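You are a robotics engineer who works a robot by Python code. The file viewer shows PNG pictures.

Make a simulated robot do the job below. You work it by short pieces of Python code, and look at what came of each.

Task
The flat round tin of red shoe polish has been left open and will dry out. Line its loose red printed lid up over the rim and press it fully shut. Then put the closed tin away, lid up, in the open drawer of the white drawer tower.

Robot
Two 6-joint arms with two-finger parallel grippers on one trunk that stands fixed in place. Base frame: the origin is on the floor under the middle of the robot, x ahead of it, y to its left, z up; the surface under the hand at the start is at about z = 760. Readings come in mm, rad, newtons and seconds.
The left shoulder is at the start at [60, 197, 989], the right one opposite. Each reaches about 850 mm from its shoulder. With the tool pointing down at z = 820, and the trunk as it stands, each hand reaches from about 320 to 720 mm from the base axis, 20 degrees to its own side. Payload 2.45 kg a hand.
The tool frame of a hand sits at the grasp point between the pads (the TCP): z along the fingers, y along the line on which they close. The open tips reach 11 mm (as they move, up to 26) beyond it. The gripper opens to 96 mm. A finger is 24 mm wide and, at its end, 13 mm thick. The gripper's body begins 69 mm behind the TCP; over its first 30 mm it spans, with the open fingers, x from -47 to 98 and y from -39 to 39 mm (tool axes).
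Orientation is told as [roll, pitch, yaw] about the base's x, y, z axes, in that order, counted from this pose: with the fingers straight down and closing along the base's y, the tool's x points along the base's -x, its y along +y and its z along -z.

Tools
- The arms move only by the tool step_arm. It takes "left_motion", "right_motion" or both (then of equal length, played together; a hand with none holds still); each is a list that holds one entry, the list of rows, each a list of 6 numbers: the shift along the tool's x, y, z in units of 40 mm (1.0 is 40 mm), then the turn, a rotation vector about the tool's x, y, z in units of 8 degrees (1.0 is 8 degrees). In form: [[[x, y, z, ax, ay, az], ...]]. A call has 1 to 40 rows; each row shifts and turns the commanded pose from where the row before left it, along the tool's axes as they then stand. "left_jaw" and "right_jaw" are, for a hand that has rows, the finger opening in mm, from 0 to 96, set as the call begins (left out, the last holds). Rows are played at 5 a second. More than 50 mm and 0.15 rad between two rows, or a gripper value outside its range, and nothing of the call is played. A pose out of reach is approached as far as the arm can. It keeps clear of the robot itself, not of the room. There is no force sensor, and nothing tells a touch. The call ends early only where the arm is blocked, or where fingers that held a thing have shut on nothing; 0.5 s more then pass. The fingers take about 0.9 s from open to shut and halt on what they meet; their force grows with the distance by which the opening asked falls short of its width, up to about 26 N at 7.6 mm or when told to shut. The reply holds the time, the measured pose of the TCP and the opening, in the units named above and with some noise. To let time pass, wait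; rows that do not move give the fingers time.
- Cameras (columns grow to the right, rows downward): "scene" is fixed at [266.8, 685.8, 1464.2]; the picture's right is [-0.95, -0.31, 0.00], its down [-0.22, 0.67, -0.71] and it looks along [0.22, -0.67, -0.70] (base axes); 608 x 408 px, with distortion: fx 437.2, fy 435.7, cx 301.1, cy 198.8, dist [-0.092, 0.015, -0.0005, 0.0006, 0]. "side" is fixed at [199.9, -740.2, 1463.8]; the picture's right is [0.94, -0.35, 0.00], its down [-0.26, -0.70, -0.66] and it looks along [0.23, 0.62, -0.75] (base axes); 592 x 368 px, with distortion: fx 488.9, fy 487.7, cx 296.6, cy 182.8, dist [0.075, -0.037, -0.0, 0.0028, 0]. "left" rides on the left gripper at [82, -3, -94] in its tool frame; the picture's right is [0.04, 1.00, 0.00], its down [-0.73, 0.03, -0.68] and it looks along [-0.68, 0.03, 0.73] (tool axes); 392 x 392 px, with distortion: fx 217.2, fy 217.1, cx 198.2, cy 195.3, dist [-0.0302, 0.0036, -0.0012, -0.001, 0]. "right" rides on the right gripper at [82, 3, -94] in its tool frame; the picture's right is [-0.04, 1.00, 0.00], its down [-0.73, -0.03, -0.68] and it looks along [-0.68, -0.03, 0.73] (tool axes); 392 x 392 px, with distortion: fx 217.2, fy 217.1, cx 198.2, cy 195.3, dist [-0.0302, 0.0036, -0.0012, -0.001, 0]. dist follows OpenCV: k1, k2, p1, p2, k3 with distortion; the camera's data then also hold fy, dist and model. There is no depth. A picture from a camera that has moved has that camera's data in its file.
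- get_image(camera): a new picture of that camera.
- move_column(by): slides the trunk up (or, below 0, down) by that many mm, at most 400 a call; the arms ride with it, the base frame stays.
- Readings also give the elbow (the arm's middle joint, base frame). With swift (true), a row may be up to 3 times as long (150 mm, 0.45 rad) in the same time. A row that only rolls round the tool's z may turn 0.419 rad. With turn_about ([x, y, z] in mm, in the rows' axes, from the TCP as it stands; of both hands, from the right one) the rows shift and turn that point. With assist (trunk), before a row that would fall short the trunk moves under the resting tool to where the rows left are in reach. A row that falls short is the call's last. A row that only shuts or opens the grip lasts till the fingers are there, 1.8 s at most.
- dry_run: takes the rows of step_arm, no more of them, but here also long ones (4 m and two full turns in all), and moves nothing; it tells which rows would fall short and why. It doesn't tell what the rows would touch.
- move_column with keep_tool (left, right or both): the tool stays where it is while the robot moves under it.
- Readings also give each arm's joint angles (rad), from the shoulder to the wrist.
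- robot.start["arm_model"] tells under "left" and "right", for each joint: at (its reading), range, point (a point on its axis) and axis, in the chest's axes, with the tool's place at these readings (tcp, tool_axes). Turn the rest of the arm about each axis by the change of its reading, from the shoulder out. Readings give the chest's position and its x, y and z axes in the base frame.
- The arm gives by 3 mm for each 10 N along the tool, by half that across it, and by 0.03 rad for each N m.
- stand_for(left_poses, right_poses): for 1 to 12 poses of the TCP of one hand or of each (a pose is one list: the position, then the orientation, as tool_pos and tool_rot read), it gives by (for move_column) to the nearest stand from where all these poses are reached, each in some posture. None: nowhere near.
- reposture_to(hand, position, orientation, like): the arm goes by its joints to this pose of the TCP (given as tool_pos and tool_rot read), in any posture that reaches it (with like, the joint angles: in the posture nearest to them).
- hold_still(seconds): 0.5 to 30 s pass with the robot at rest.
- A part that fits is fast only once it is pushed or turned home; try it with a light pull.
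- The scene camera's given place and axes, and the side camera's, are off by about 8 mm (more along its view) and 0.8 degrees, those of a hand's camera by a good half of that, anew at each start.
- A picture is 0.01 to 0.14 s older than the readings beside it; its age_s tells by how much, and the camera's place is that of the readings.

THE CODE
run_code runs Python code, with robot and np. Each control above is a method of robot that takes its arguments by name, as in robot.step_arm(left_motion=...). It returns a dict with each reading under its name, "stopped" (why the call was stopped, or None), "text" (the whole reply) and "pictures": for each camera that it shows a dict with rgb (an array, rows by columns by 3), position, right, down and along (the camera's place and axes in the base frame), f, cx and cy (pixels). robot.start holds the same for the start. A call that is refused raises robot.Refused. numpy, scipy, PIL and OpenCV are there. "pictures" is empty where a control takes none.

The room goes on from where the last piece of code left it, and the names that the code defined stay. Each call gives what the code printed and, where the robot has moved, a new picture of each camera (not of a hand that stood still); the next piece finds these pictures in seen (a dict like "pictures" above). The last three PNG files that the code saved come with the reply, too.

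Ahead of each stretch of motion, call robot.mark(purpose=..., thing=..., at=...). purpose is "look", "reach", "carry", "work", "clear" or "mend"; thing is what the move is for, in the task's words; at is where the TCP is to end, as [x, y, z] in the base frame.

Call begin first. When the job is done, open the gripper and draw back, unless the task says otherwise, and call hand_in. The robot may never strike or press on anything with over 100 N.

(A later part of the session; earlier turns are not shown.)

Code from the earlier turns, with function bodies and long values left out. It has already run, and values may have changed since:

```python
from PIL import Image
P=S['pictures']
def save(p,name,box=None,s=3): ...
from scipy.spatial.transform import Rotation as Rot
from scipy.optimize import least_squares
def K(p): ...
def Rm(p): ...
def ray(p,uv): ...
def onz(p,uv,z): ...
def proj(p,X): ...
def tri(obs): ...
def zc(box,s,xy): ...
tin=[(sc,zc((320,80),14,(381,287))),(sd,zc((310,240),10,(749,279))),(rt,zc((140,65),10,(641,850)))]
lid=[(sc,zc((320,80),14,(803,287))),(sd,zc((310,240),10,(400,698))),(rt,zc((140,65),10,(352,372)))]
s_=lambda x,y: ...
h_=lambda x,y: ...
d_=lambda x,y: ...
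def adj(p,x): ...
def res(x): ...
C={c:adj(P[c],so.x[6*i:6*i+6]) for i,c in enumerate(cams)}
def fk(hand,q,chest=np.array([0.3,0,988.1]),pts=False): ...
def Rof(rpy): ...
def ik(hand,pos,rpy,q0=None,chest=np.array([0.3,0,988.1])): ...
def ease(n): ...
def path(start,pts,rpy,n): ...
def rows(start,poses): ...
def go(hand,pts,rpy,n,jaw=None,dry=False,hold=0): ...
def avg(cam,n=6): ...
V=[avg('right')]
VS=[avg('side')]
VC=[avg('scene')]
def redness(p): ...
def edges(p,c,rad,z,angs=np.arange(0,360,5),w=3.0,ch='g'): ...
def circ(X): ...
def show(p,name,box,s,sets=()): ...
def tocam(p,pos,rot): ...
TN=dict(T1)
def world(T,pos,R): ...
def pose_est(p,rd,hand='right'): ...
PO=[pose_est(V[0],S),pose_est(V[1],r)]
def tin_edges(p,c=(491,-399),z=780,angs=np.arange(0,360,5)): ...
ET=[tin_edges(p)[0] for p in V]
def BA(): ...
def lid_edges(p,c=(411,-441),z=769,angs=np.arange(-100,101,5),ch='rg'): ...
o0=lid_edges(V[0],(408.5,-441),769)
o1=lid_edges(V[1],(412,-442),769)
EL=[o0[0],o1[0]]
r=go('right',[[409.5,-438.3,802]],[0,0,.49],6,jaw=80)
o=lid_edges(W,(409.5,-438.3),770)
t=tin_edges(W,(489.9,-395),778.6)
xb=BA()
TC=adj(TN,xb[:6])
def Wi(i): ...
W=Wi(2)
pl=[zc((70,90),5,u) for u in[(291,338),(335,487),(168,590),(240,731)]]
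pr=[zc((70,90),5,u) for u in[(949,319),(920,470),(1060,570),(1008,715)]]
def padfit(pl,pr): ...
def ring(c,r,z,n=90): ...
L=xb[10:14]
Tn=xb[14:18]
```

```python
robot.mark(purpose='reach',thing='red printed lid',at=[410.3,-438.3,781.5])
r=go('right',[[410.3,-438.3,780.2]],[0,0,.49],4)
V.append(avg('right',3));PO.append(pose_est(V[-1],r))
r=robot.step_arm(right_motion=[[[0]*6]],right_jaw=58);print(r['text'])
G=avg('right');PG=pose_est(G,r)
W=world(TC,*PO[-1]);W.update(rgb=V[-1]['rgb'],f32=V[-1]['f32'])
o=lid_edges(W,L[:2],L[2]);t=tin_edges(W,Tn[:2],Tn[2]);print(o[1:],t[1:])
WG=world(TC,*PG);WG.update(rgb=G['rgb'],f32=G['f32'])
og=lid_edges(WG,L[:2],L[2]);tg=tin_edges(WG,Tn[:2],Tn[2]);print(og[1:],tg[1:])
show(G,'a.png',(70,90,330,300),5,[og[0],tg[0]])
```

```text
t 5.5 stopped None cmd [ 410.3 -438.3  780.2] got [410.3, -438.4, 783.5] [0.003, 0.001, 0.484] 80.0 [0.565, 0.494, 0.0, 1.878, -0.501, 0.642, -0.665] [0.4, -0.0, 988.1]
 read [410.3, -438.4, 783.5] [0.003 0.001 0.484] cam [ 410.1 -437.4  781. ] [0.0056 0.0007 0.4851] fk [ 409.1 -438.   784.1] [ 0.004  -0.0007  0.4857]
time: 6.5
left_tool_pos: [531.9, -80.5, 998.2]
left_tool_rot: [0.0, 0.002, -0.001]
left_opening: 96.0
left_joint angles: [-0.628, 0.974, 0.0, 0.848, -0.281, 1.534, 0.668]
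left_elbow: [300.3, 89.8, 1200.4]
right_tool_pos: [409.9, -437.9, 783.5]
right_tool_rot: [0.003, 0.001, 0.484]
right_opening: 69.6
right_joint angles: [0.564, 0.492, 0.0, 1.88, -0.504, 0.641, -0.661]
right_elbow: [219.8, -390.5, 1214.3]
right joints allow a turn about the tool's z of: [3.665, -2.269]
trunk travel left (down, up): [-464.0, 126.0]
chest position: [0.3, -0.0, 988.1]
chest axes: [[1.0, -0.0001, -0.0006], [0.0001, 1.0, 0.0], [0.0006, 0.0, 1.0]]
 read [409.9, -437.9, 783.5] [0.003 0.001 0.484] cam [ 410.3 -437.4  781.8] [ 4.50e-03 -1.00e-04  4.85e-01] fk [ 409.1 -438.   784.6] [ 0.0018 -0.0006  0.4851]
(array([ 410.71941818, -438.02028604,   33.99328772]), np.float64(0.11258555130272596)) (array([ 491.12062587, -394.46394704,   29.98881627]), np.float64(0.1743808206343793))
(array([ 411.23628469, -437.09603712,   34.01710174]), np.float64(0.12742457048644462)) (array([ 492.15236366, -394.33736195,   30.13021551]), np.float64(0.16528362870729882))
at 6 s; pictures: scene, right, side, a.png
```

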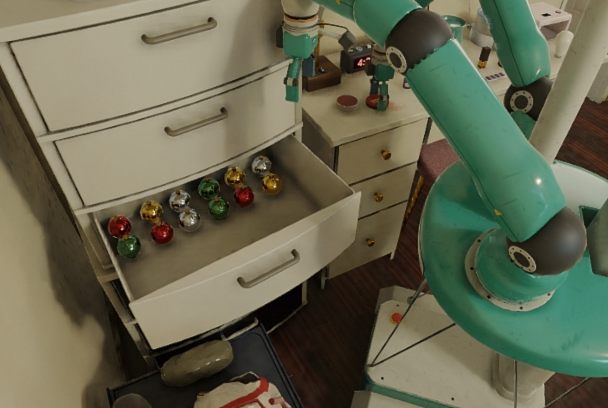

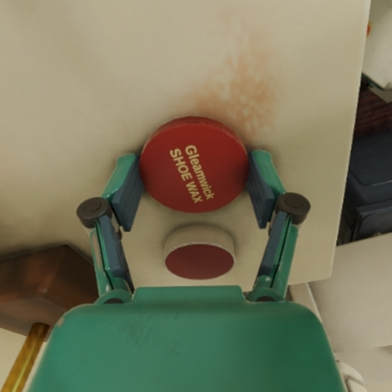

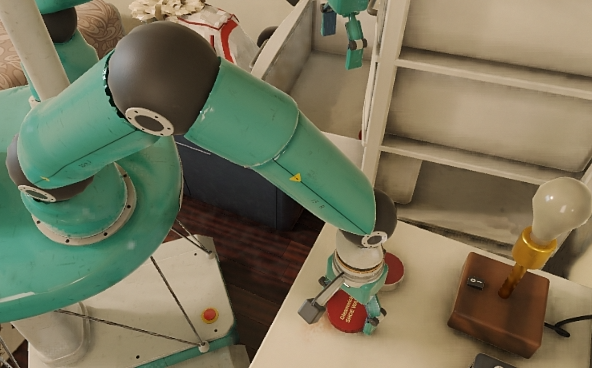

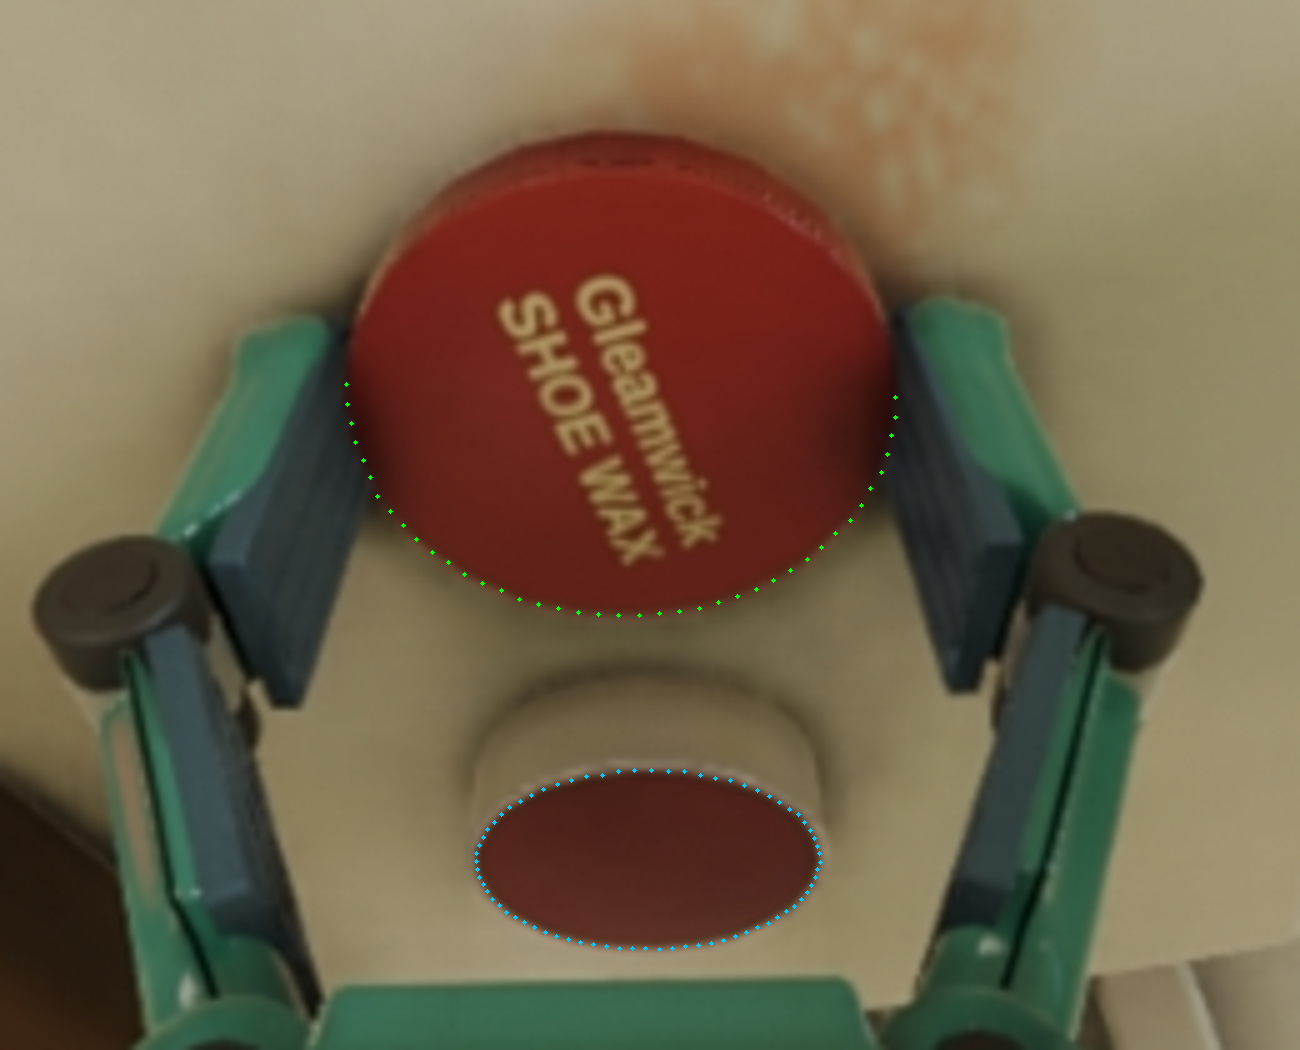

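```python
EL.append(o[0]);ET.append(t[0])
xb=BA();TC=adj(TN,xb[:6]);L=xb[10:14];Tn=xb[14:18];print('delta',Tn[:3]-L[:3])
ex=np.array([np.cos(.485),np.sin(.485)]);ey=np.array([-ex[1],ex[0]]);print('tool',(Tn[:2]-L[:2])@ex,(Tn[:2]-L[:2])@ey)
for nm,im,k in(('side',VS[0],1),('scene',VC[0],0)):
    for base in (C[nm],P[nm]):
        q=dict(base);q.update(rgb=im['rgb'],f32=im['f32'])
        c0=onz(q,lid[k][1],768)[0];c1=onz(q,tin[k][1],777)[0]
        a=lid_edges(q,c0[:2],768,angs=np.arange(-90,91,5));b=tin_edges(q,c1[:2],777)
        print(nm,a[1].round(2),b[1].round(2))
        for zt in(775,777,779):
            d=circ(onz(q,b[0],zt))[0][:2]-a[1][:2];print('  ',zt,(d@ex).round(2),(d@ey).round(2))
Wg=world(TC,*PG)
pl=[zc((70,90),5,u) for u in[(243,566),(301,706)]];pr=[zc((70,90),5,u) for u in[(986,547),(948,692)]]
def f(x):
    h,dz,y=x;w,zt,zb=xb[6:9]
    return np.concatenate([(proj(TC,[[w,y+sg*h,zb+dz],[-w,y+sg*h,zb+dz]])-pd).ravel() for sg,pd in((-1,pl),(1,pr))])
s=least_squares(f,[35,9,0]);print(s.x,s.fun.round(1))
```

```text
cost 35.57469460374513 cam [-0.68  2.15 -0.76] [-0.17  0.21 -0.26] pad [ 11.22  10.84 -31.37  47.99]
lid [ 410.72 -438.12  768.65   34.03] [0.72 0.45 1.29 0.22] tin [ 491.45 -394.46  776.59   30.07] [0.93 0.61 1.19 0.15]
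[-0.9  0.2 -1.2 -0.8  0.5 -0.2  1.2  0.9  1.3 -0.3  1.5 -1.2 -1.2  0.1
 -0.8  0.9]
[[ 3.060e-02  1.410e-02  2.325e-01 -1.000e-04 -4.000e-04  3.000e-04]
 [-2.066e-01 -1.490e-02 -6.229e-01  0.000e+00  4.000e-04  2.000e-04]
 [ 2.007e-01  1.192e-01  3.066e-01 -1.000e-04 -1.000e-04 -1.000e-04]
 [-2.470e-02 -1.183e-01  8.380e-02  2.000e-04 -5.000e-04 -3.000e-04]]
delta [80.72823984 43.6646373   7.93977405]
tool 91.77507039724678 0.9928305252202176
side [ 409.28 -439.6    34.41] [ 490.19 -395.17   30.48]
   775 93.51 2.09
   777 92.29 1.59
   779 91.08 1.08
side [ 399.26 -433.38   34.32] [ 479.99 -389.67   30.34]
   775 92.99 1.55
   777 91.8 1.03
   779 90.6 0.51
scene [ 409.65 -429.2    33.67] [ 490.67 -386.4    29.76]
   775 90.74 -2.97
   777 91.64 0.1
   779 92.53 3.16
scene [ 401.18 -447.86   33.94] [ 483.1  -404.01   30.14]
   775 91.99 -2.49
   777 92.92 0.61
   779 93.84 3.71
[34.90856781  9.97354283 -0.13436291] [-0.1 -0.7  0.1  0.9 -0.  -0.8  0.   0.6]
at 6 s; pictures: none, as the robot has not moved
```

```python
robot.mark(purpose='carry',thing='red printed lid',at=[491.3,-395.5,806])
r=go('right',[[410.3,-438.3,822],[491.3,-395.5,826],[491.3,-395.5,805]],[0,0,.49],10)
H=avg('right');PH=pose_est(H,r);HS=avg('side');HC=avg('scene')
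WH=world(TC,*PH);WH.update(rgb=H['rgb'],f32=H['f32'])
lid_t=PG[1].T@(np.r_[og[1][:2],L[2]]-PG[0]);print('lid in tool',lid_t)
lc=PH[0]+PH[1]@lid_t
oh=lid_edges(WH,lc[:2],lc[2]);print(lc,oh[1:])
show(H,'a.png',(120,80,270,230),8,[proj(WH,ring(lc,34,lc[2])),proj(WH,ring(lc,34,lc[2]-9)),proj(WH,ring(Tn,31.7,Tn[2]+.5)),proj(WH,ring(Tn,31.7,758.5))])
show(H,'b.png',(120,80,270,230),8);show(HC,'c.png',(315,55,385,125),14)
```

```text
t 8.7 stopped None cmd [ 491.3 -395.5  805. ] got [490.1, -395.4, 808.2] [0.005, 0.001, 0.484] 69.6 [0.38, 0.599, 0.0, 1.642, -0.447, 0.822, -0.572] [0.4, -0.1, 988.1]
 read [490.1, -395.4, 808.2] [0.005 0.001 0.484] cam [ 490.1 -395.2  807.9] [0.005  0.0007 0.4868] fk [ 489.8 -394.7  809.9] [0.0041 0.0006 0.4867]
lid in tool [-1.30094562 -0.08063374 13.99764378]
[ 491.24365981 -394.70962321  794.06518701] (array([ 491.07570454, -394.81472371,   33.96098529]), np.float64(0.12734409966155816))
at 9 s; pictures: scene, right, side, a.png, b.png, c.png
```

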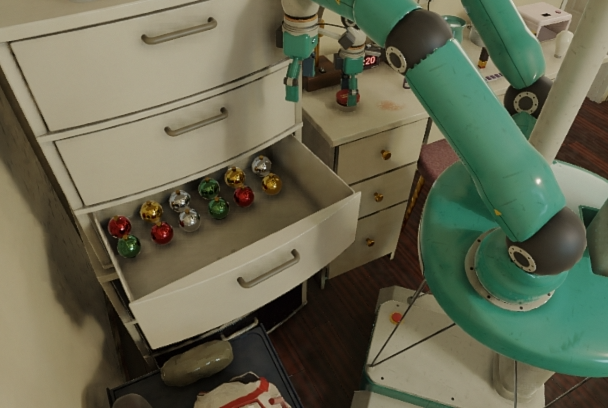

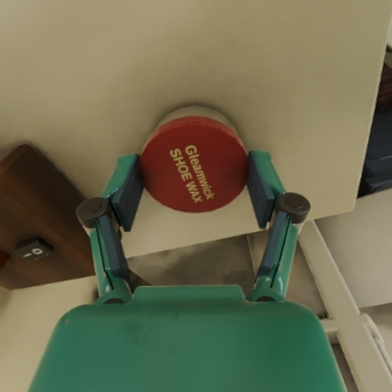

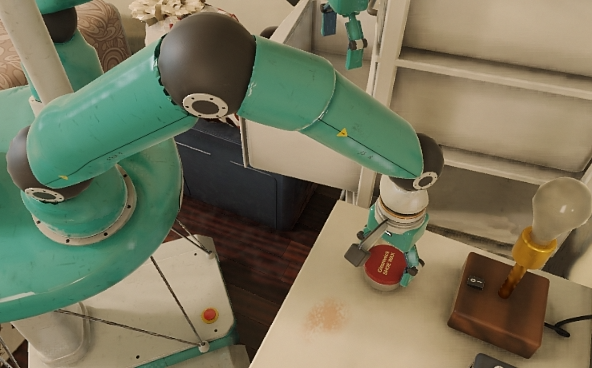

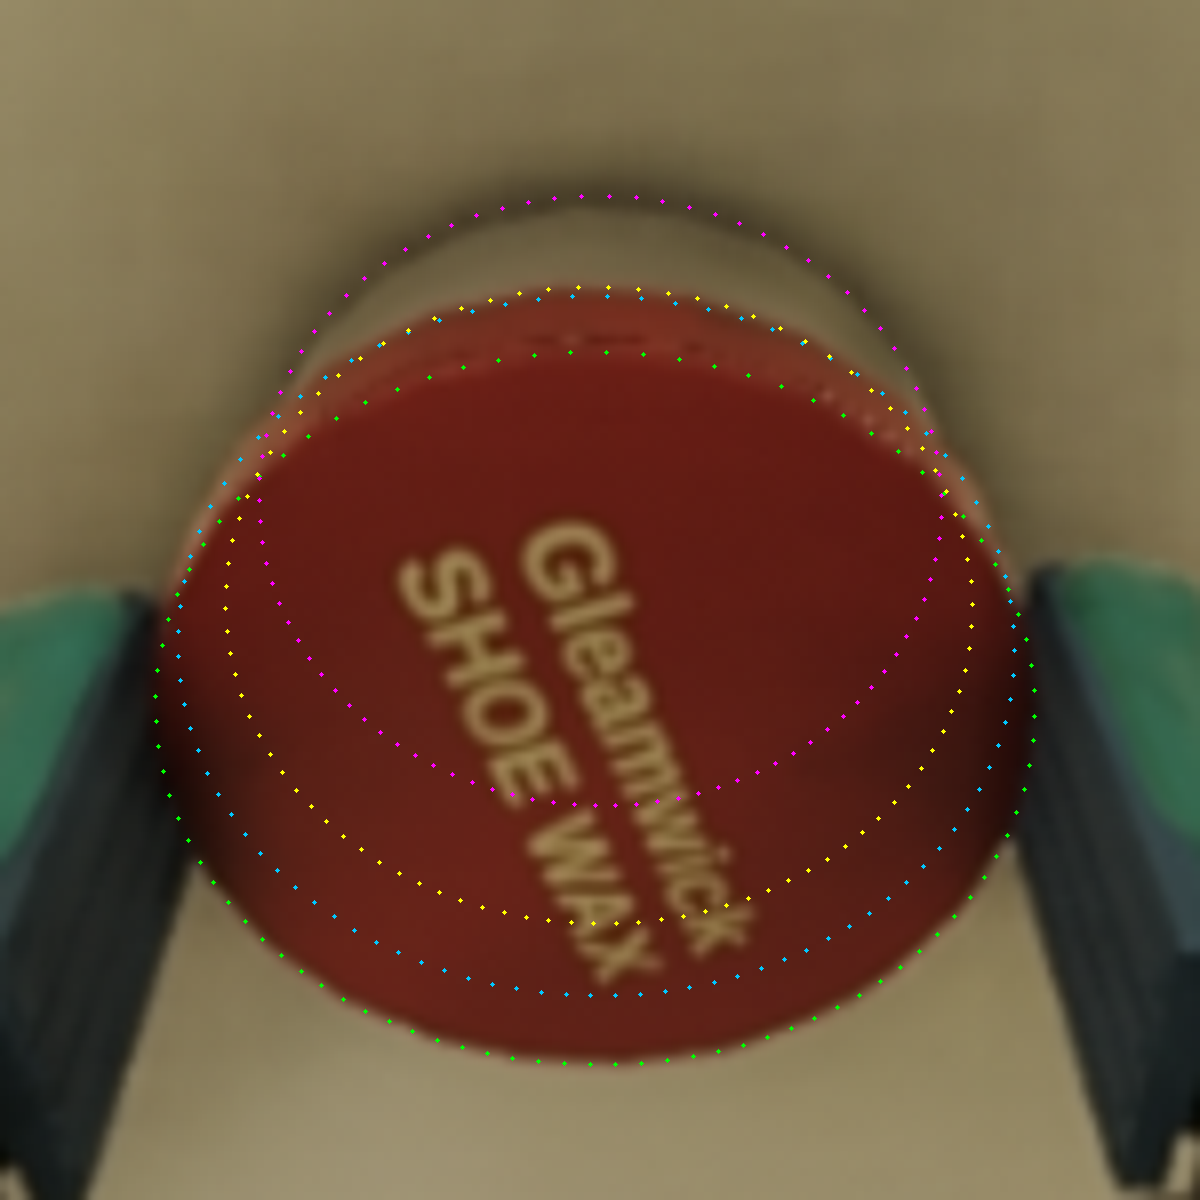

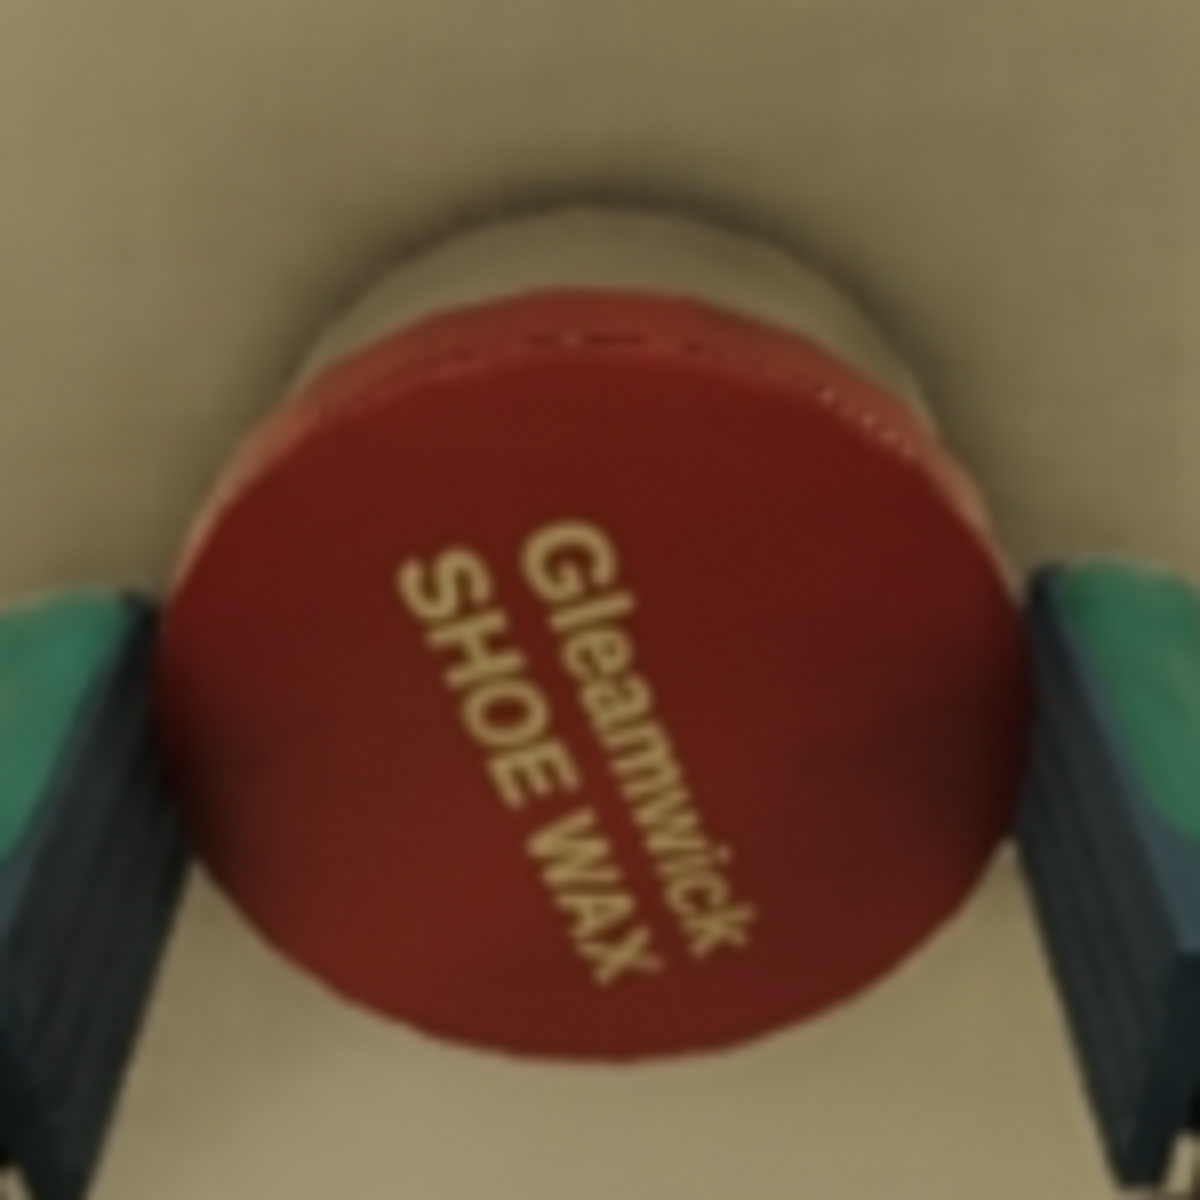

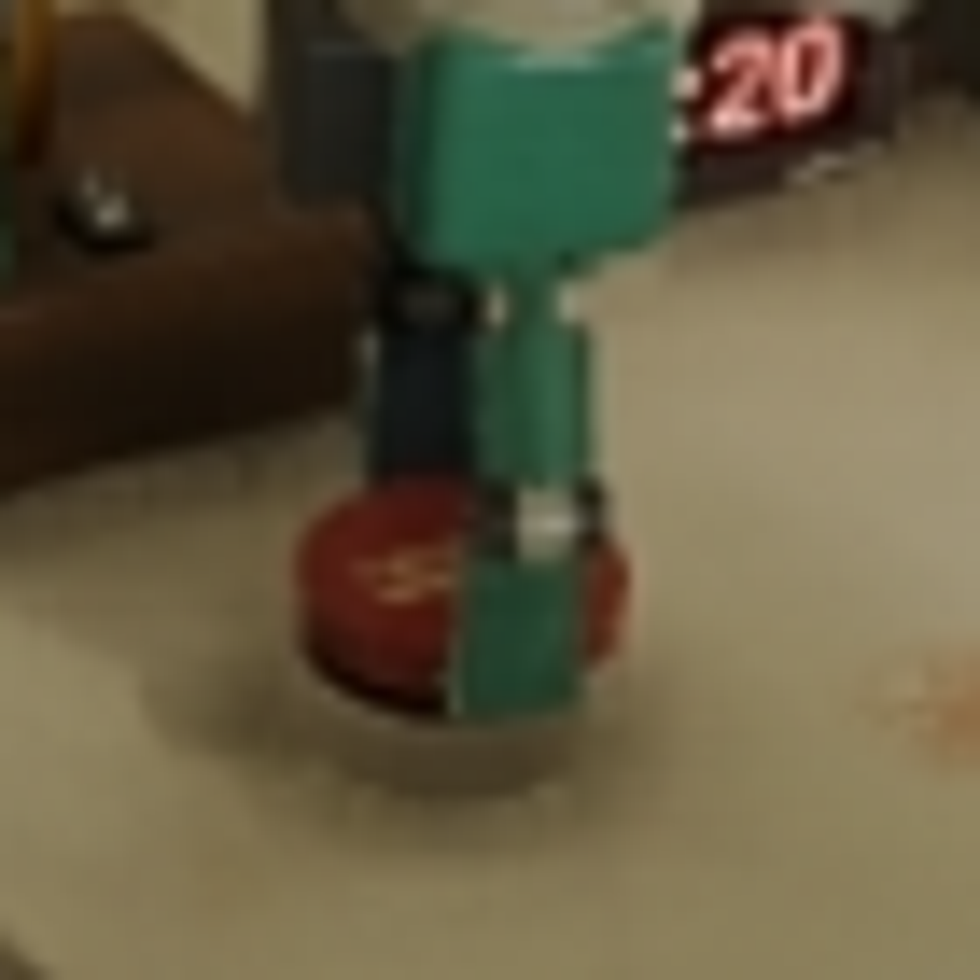

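```python
robot.mark(purpose='carry',thing='red printed lid',at=[491,-395,794])
r=go('right',[[492.1,-395.0,801],[492.1,-395.0,791]],[0,0,.49],5)
def look(r,names=('a.png','b.png')):
    H=avg('right');PH=pose_est(H,r);HC=avg('scene');HS=avg('side')
    WH=world(TC,*PH);WH.update(rgb=H['rgb'],f32=H['f32']);lc=PH[0]+PH[1]@lid_t
    oh=lid_edges(WH,lc[:2],lc[2]);print(lc,oh[1:])
    show(H,names[0],(120,80,270,230),8,[proj(WH,ring(lc,34,lc[2],30)),proj(WH,ring(Tn,31.7,758.5,30))])
    a=Image.fromarray(HC['rgb']).crop((315,55,385,125)).resize((840,840),Image.BICUBIC);b=Image.fromarray(HS['rgb']).crop((345,220,425,300)).resize((840,840),Image.BICUBIC)
    Image.fromarray(np.hstack([a,b])).save(names[1])
    return H,PH,HC,HS
K1=look(r)
```

```text
t 10.0 stopped None cmd [ 492.1 -395.   791. ] got [491.0, -393.6, 794.2] [0.003, 0.001, 0.484] 69.6 [0.387, 0.625, 0.0, 1.646, -0.461, 0.792, -0.56] [0.2, 0.1, 988.2]
 read [491.0, -393.6, 794.2] [0.003 0.001 0.484] cam [ 491.7 -394.2  793.9] [ 0.0044 -0.0013  0.4842] fk [ 490.6 -394.   796.4] [0.0028 0.0006 0.4873]
[ 492.50833947 -393.30019007  780.04839963] (array([ 492.31997838, -393.41455599,   33.9901316 ]), np.float64(0.11184340168210814))
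at 10 s; pictures: scene, right, side, a.png, b.png
```

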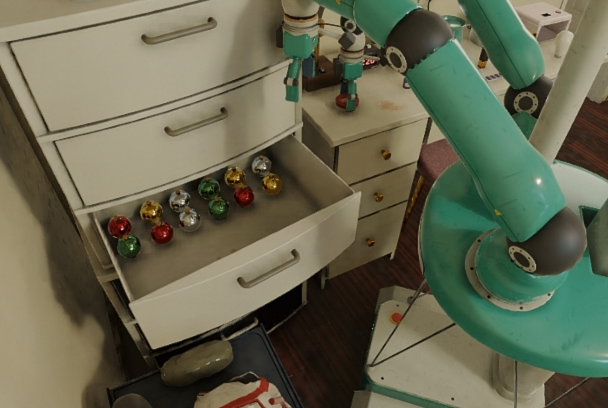

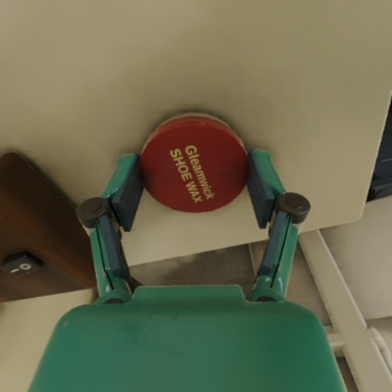

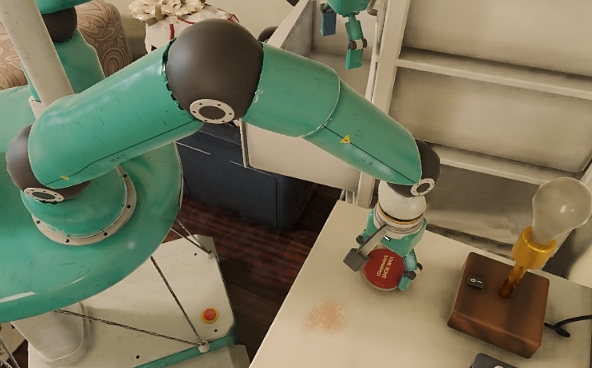

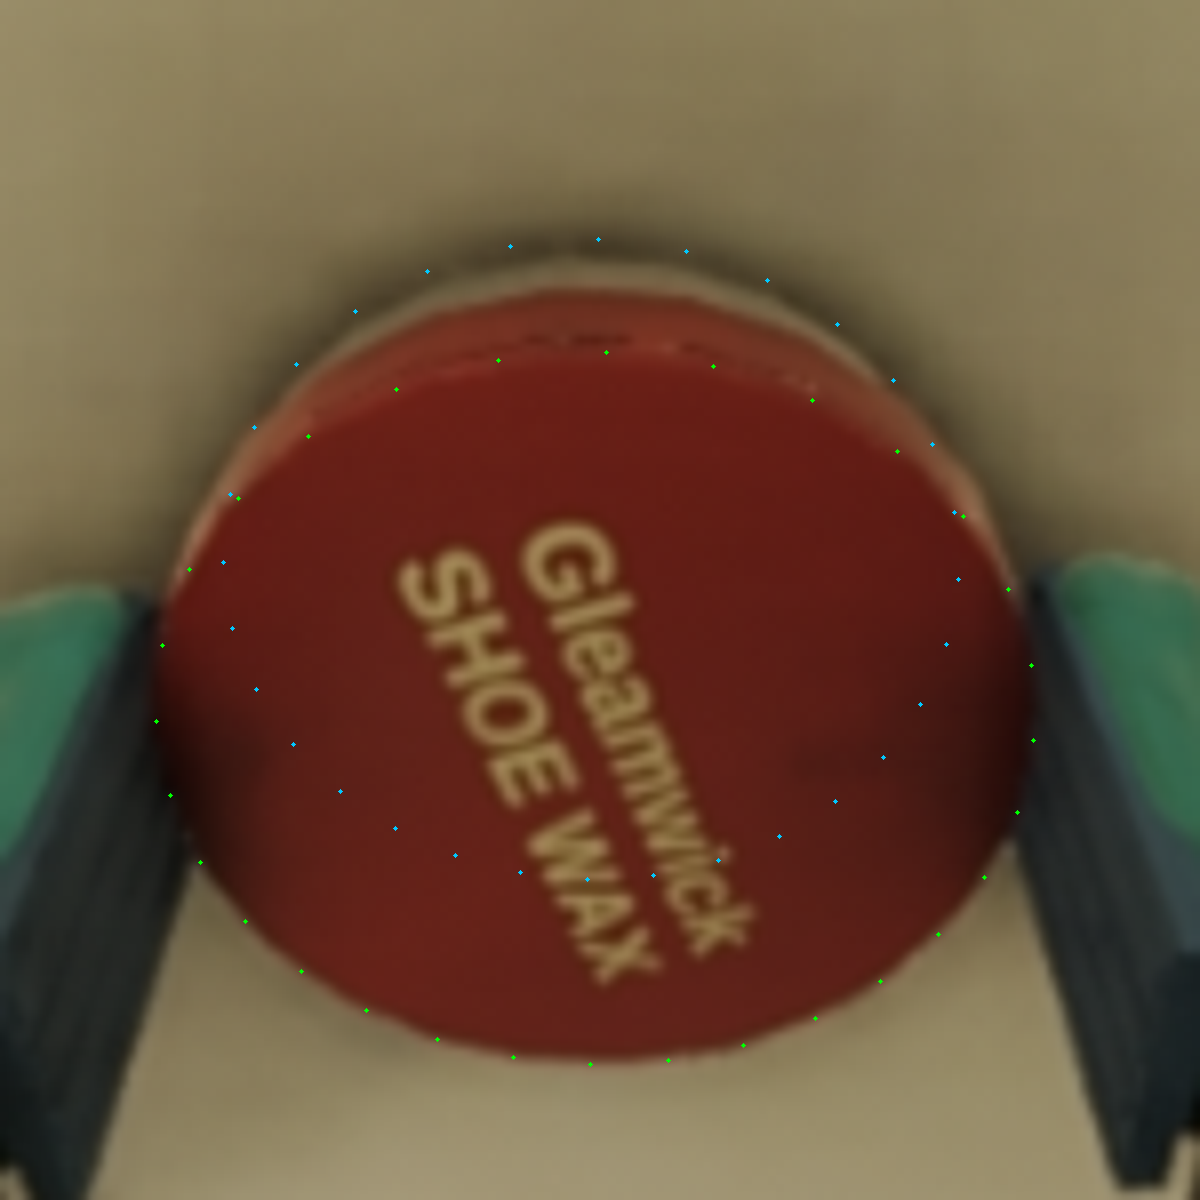

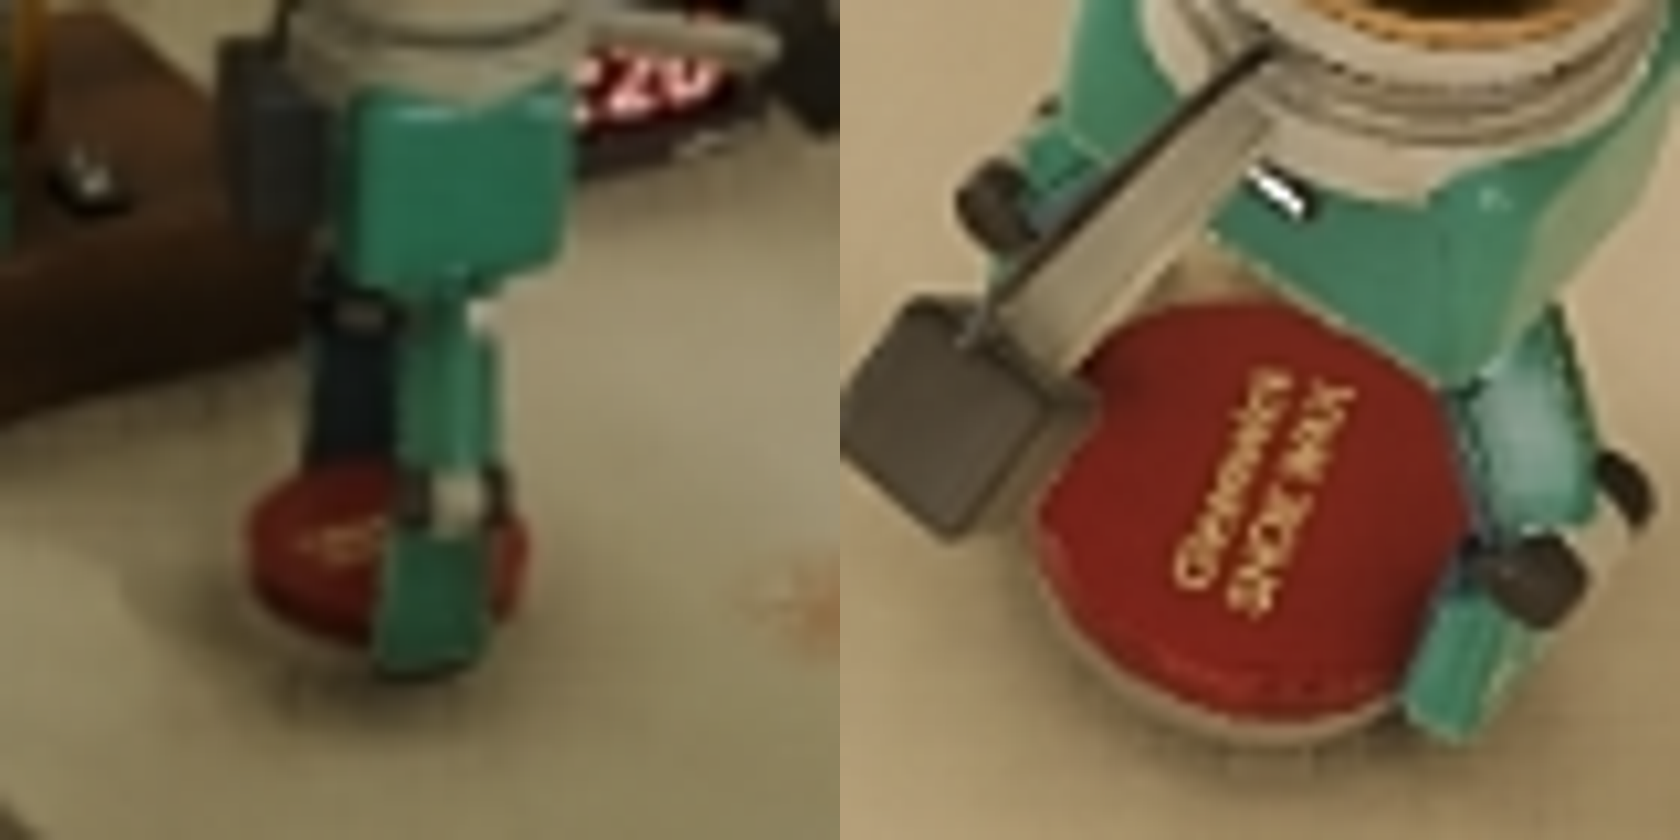

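```python
robot.mark(purpose='work',thing='red printed lid',at=[491,-394.5,791])
r=go('right',[[491.9,-395.3,779.5]],[0,0,.49],5,hold=2)
K2=look(r)
```

```text
t 11.4 stopped None cmd [ 491.9 -395.3  779.5] got [491.1, -394.4, 790.8] [-0.001, -0.005, 0.489] 69.2 [0.393, 0.634, 0.0, 1.646, -0.464, 0.777, -0.56] [-0.4, 0.9, 988.2]
 read [491.1, -394.4, 790.8] [-0.001 -0.005  0.489] cam [ 493.2 -394.8  789.8] [ 0.0008 -0.0071  0.4876] fk [ 491.4 -395.2  791.4] [ 0.0006 -0.0038  0.4866]
[ 493.41455583 -393.9985214   776.30306172] (array([ 495.01225977, -393.32224013,   34.8066465 ]), np.float64(0.13228970346397972))
at 11 s; pictures: scene, right, side, a.png, b.png
```

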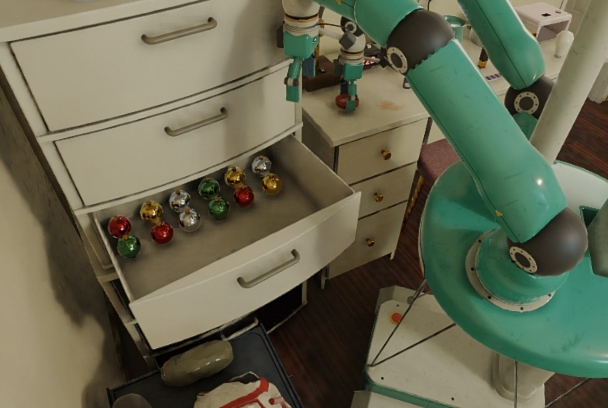

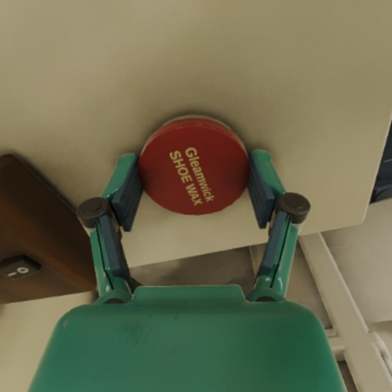

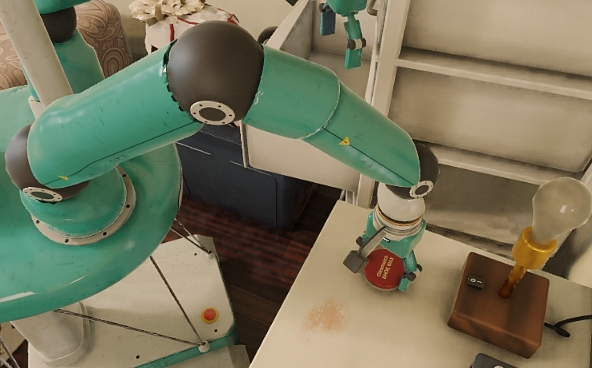

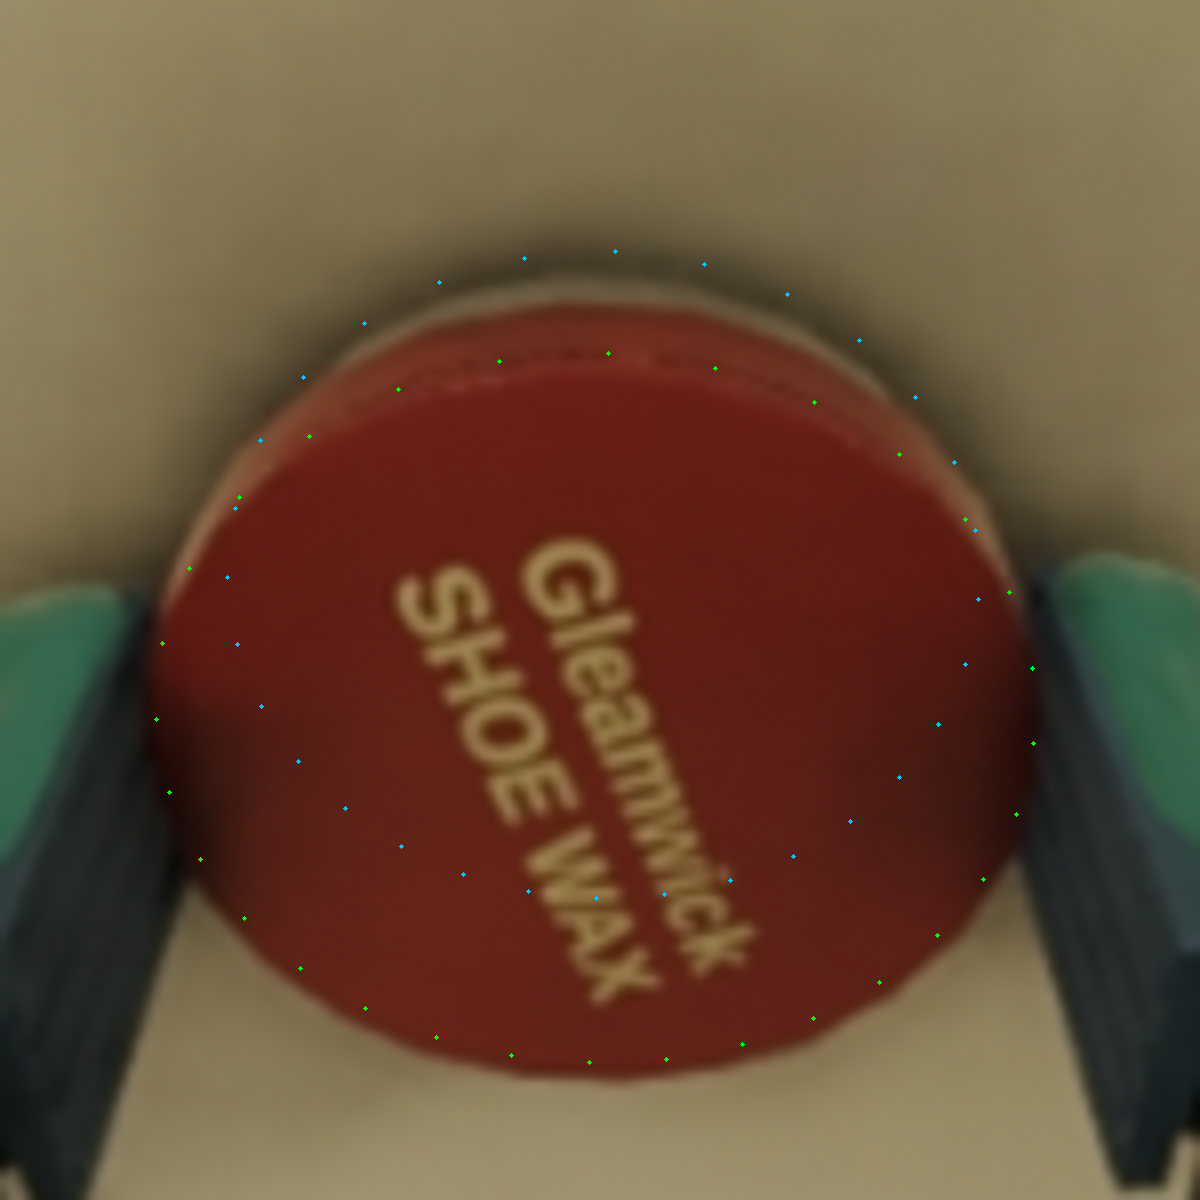

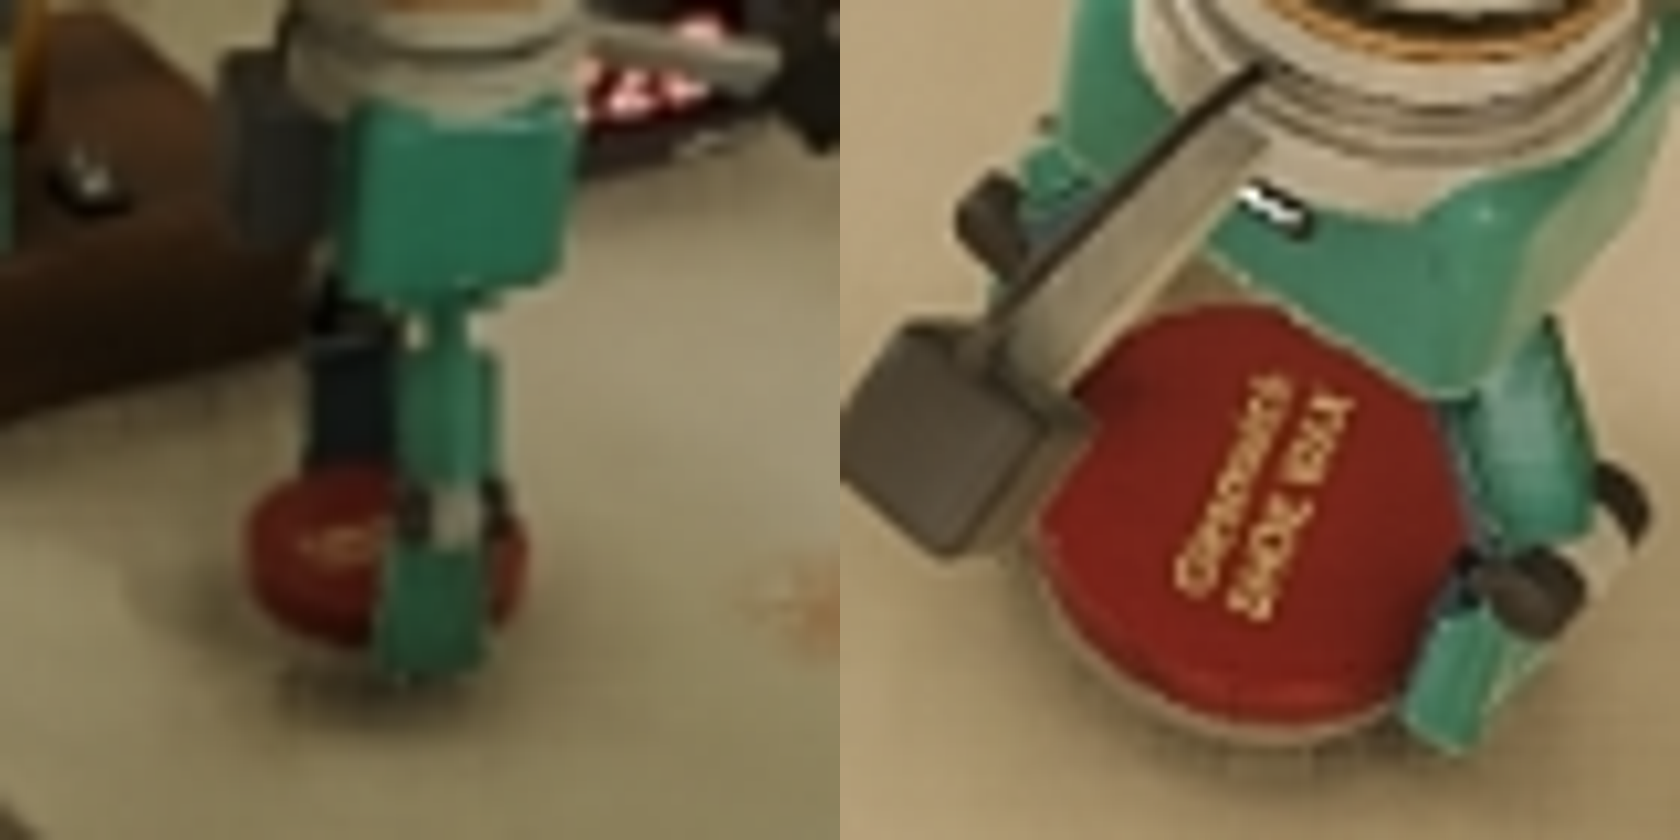

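```python
robot.mark(purpose='work',thing='red printed lid',at=[491,-394.5,789])
r=go('right',[[491.9,-395.3,775]],[0,0,.49],2,hold=1)
robot.mark(purpose='work',thing='red printed lid (light pull)',at=[491,-394.5,811])
r=go('right',[[491.9,-395.3,809]],[0,0,.49],6)
K3=look(r)
```

```text
t 12.2 stopped None cmd [ 491.9 -395.3  775. ] got [491.4, -393.7, 787.5] [-0.001, -0.003, 0.49] 69.2 [0.394, 0.641, 0.0, 1.646, -0.468, 0.77, -0.56] [-0.4, 0.9, 988.2]
t 13.7 stopped None cmd [ 491.9 -395.3  809. ] got [492.7, -394.4, 811.6] [0.0, -0.003, 0.49] 69.2 [0.377, 0.593, 0.0, 1.641, -0.447, 0.824, -0.576] [1.5, 0.3, 988.2]
 read [492.7, -394.4, 811.6] [-0.    -0.003  0.49 ] cam [ 491.4 -394.2  811.3] [ 3.000e-04 -2.700e-03  4.897e-01] fk [ 491.  -394.9  813.3] [-0.0005 -0.0029  0.4913]
[ 493.26083939 -393.757971    797.4645971 ] (array([ 497.03226365, -392.11077283,   35.94090268]), np.float64(0.1313420179835568))
at 14 s; pictures: scene, right, side, a.png, b.png
```

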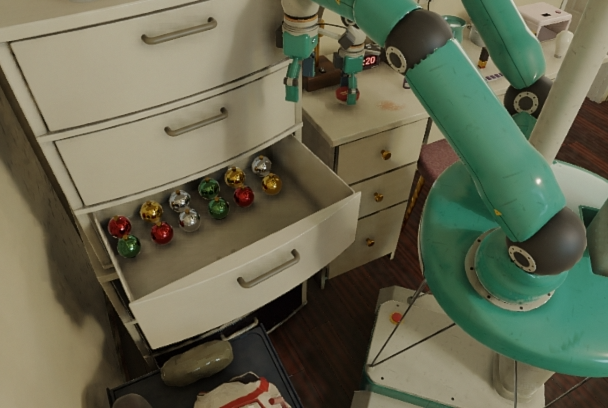

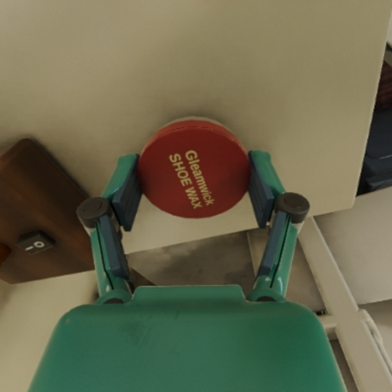

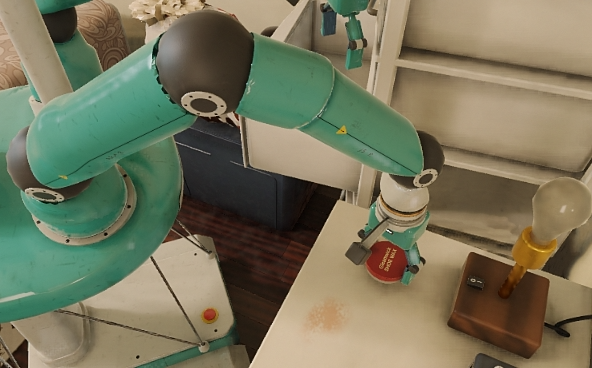

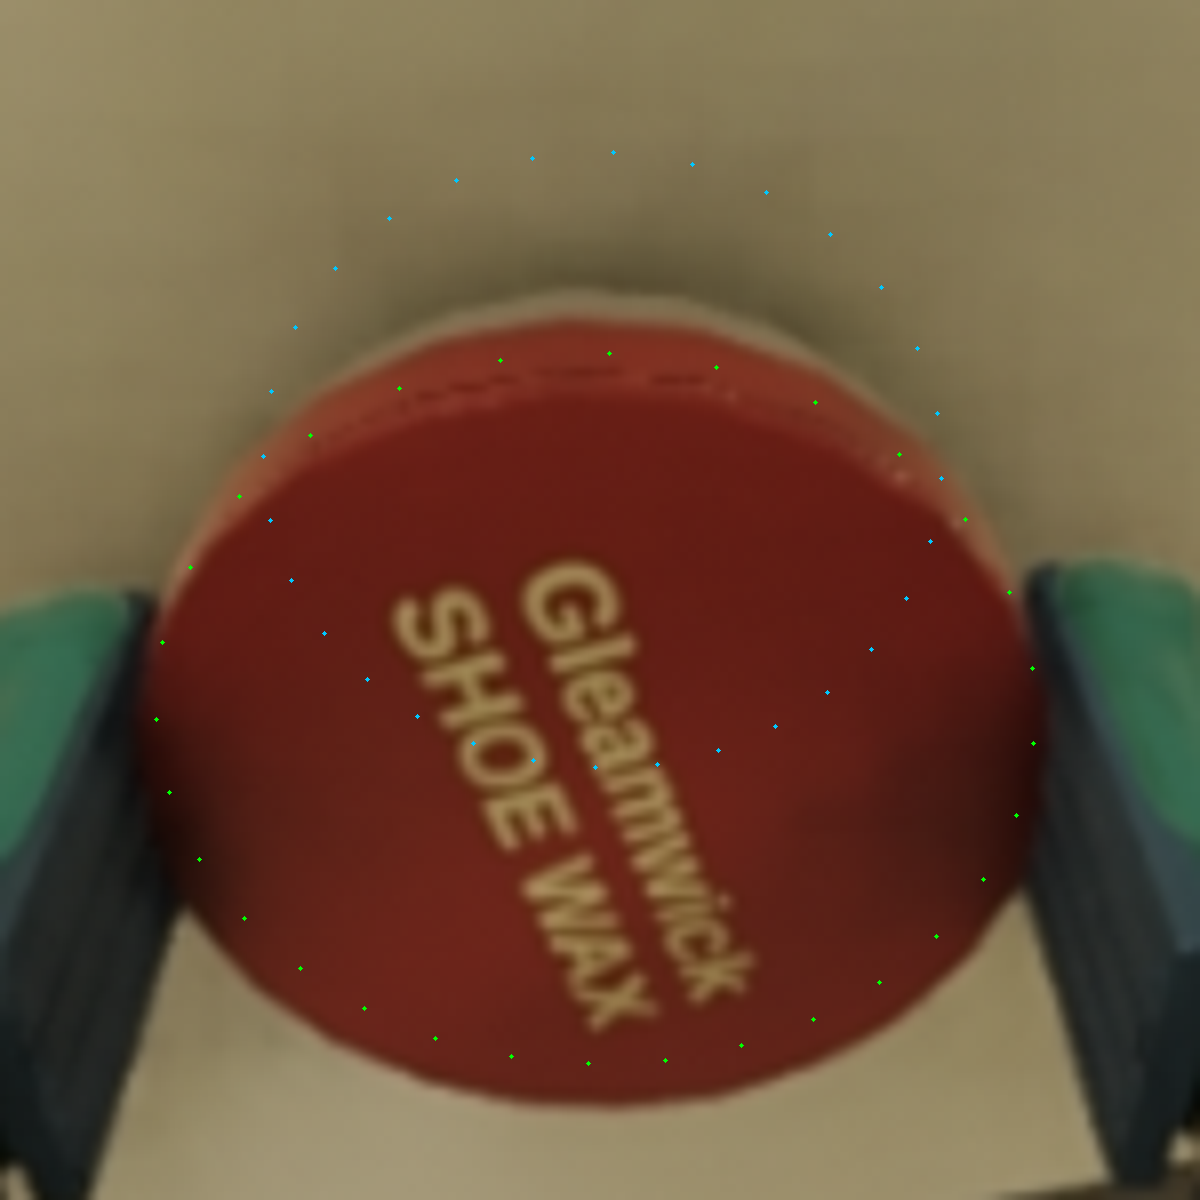

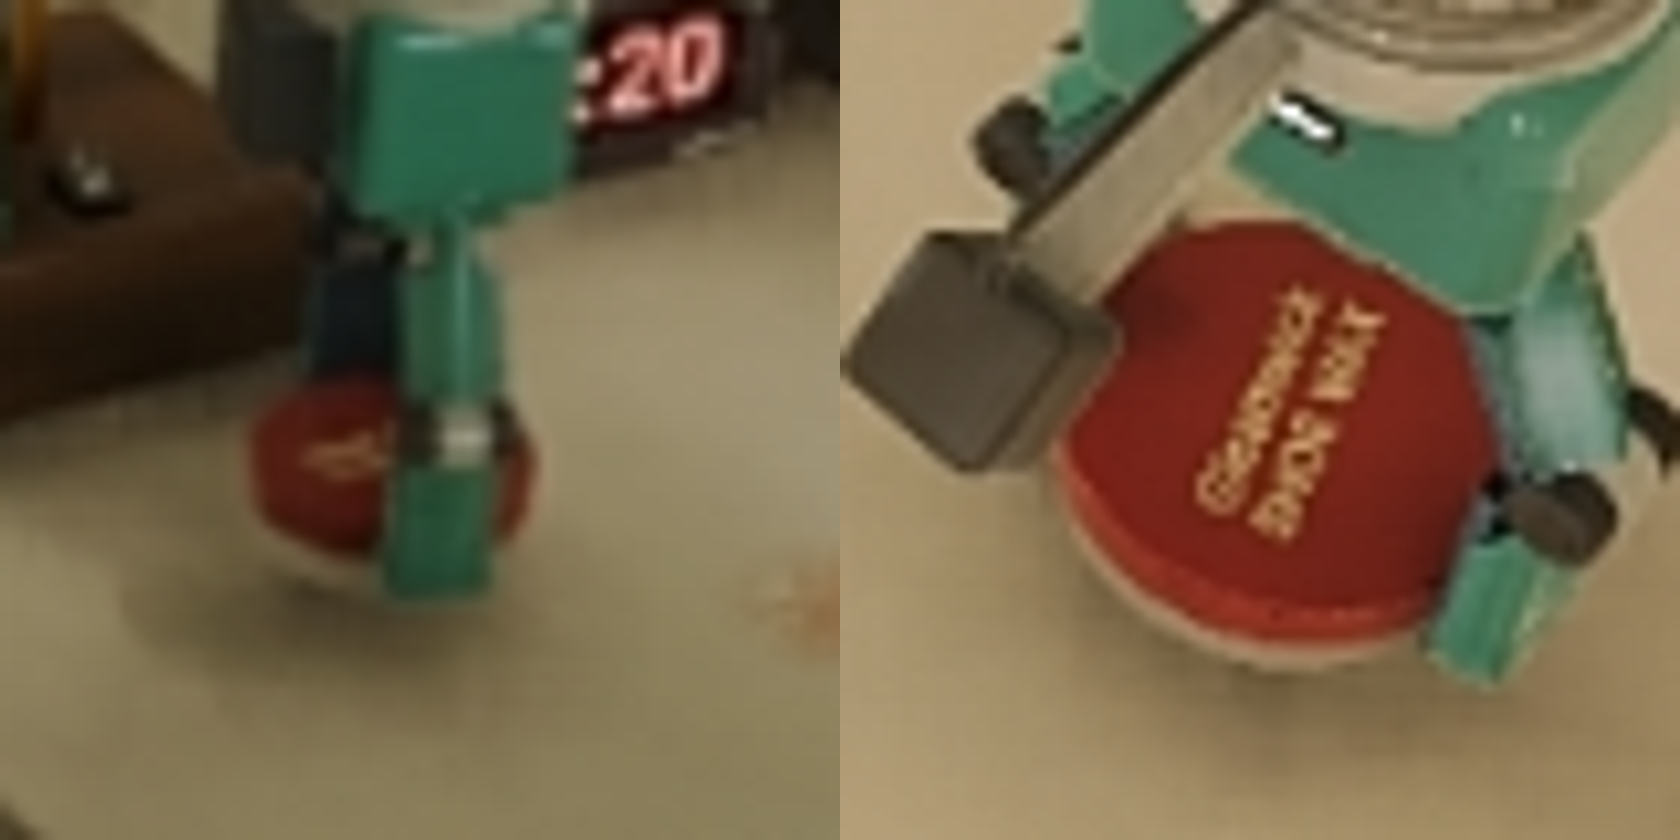

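```python
save(VS[2],'a.png',(220,0,460,230),s=5);save(K3[3],'b.png',(220,0,460,230),s=5);save(K3[0],'c.png',s=3)
```

```text
at 14 s; pictures: a.png, b.png, c.png
```

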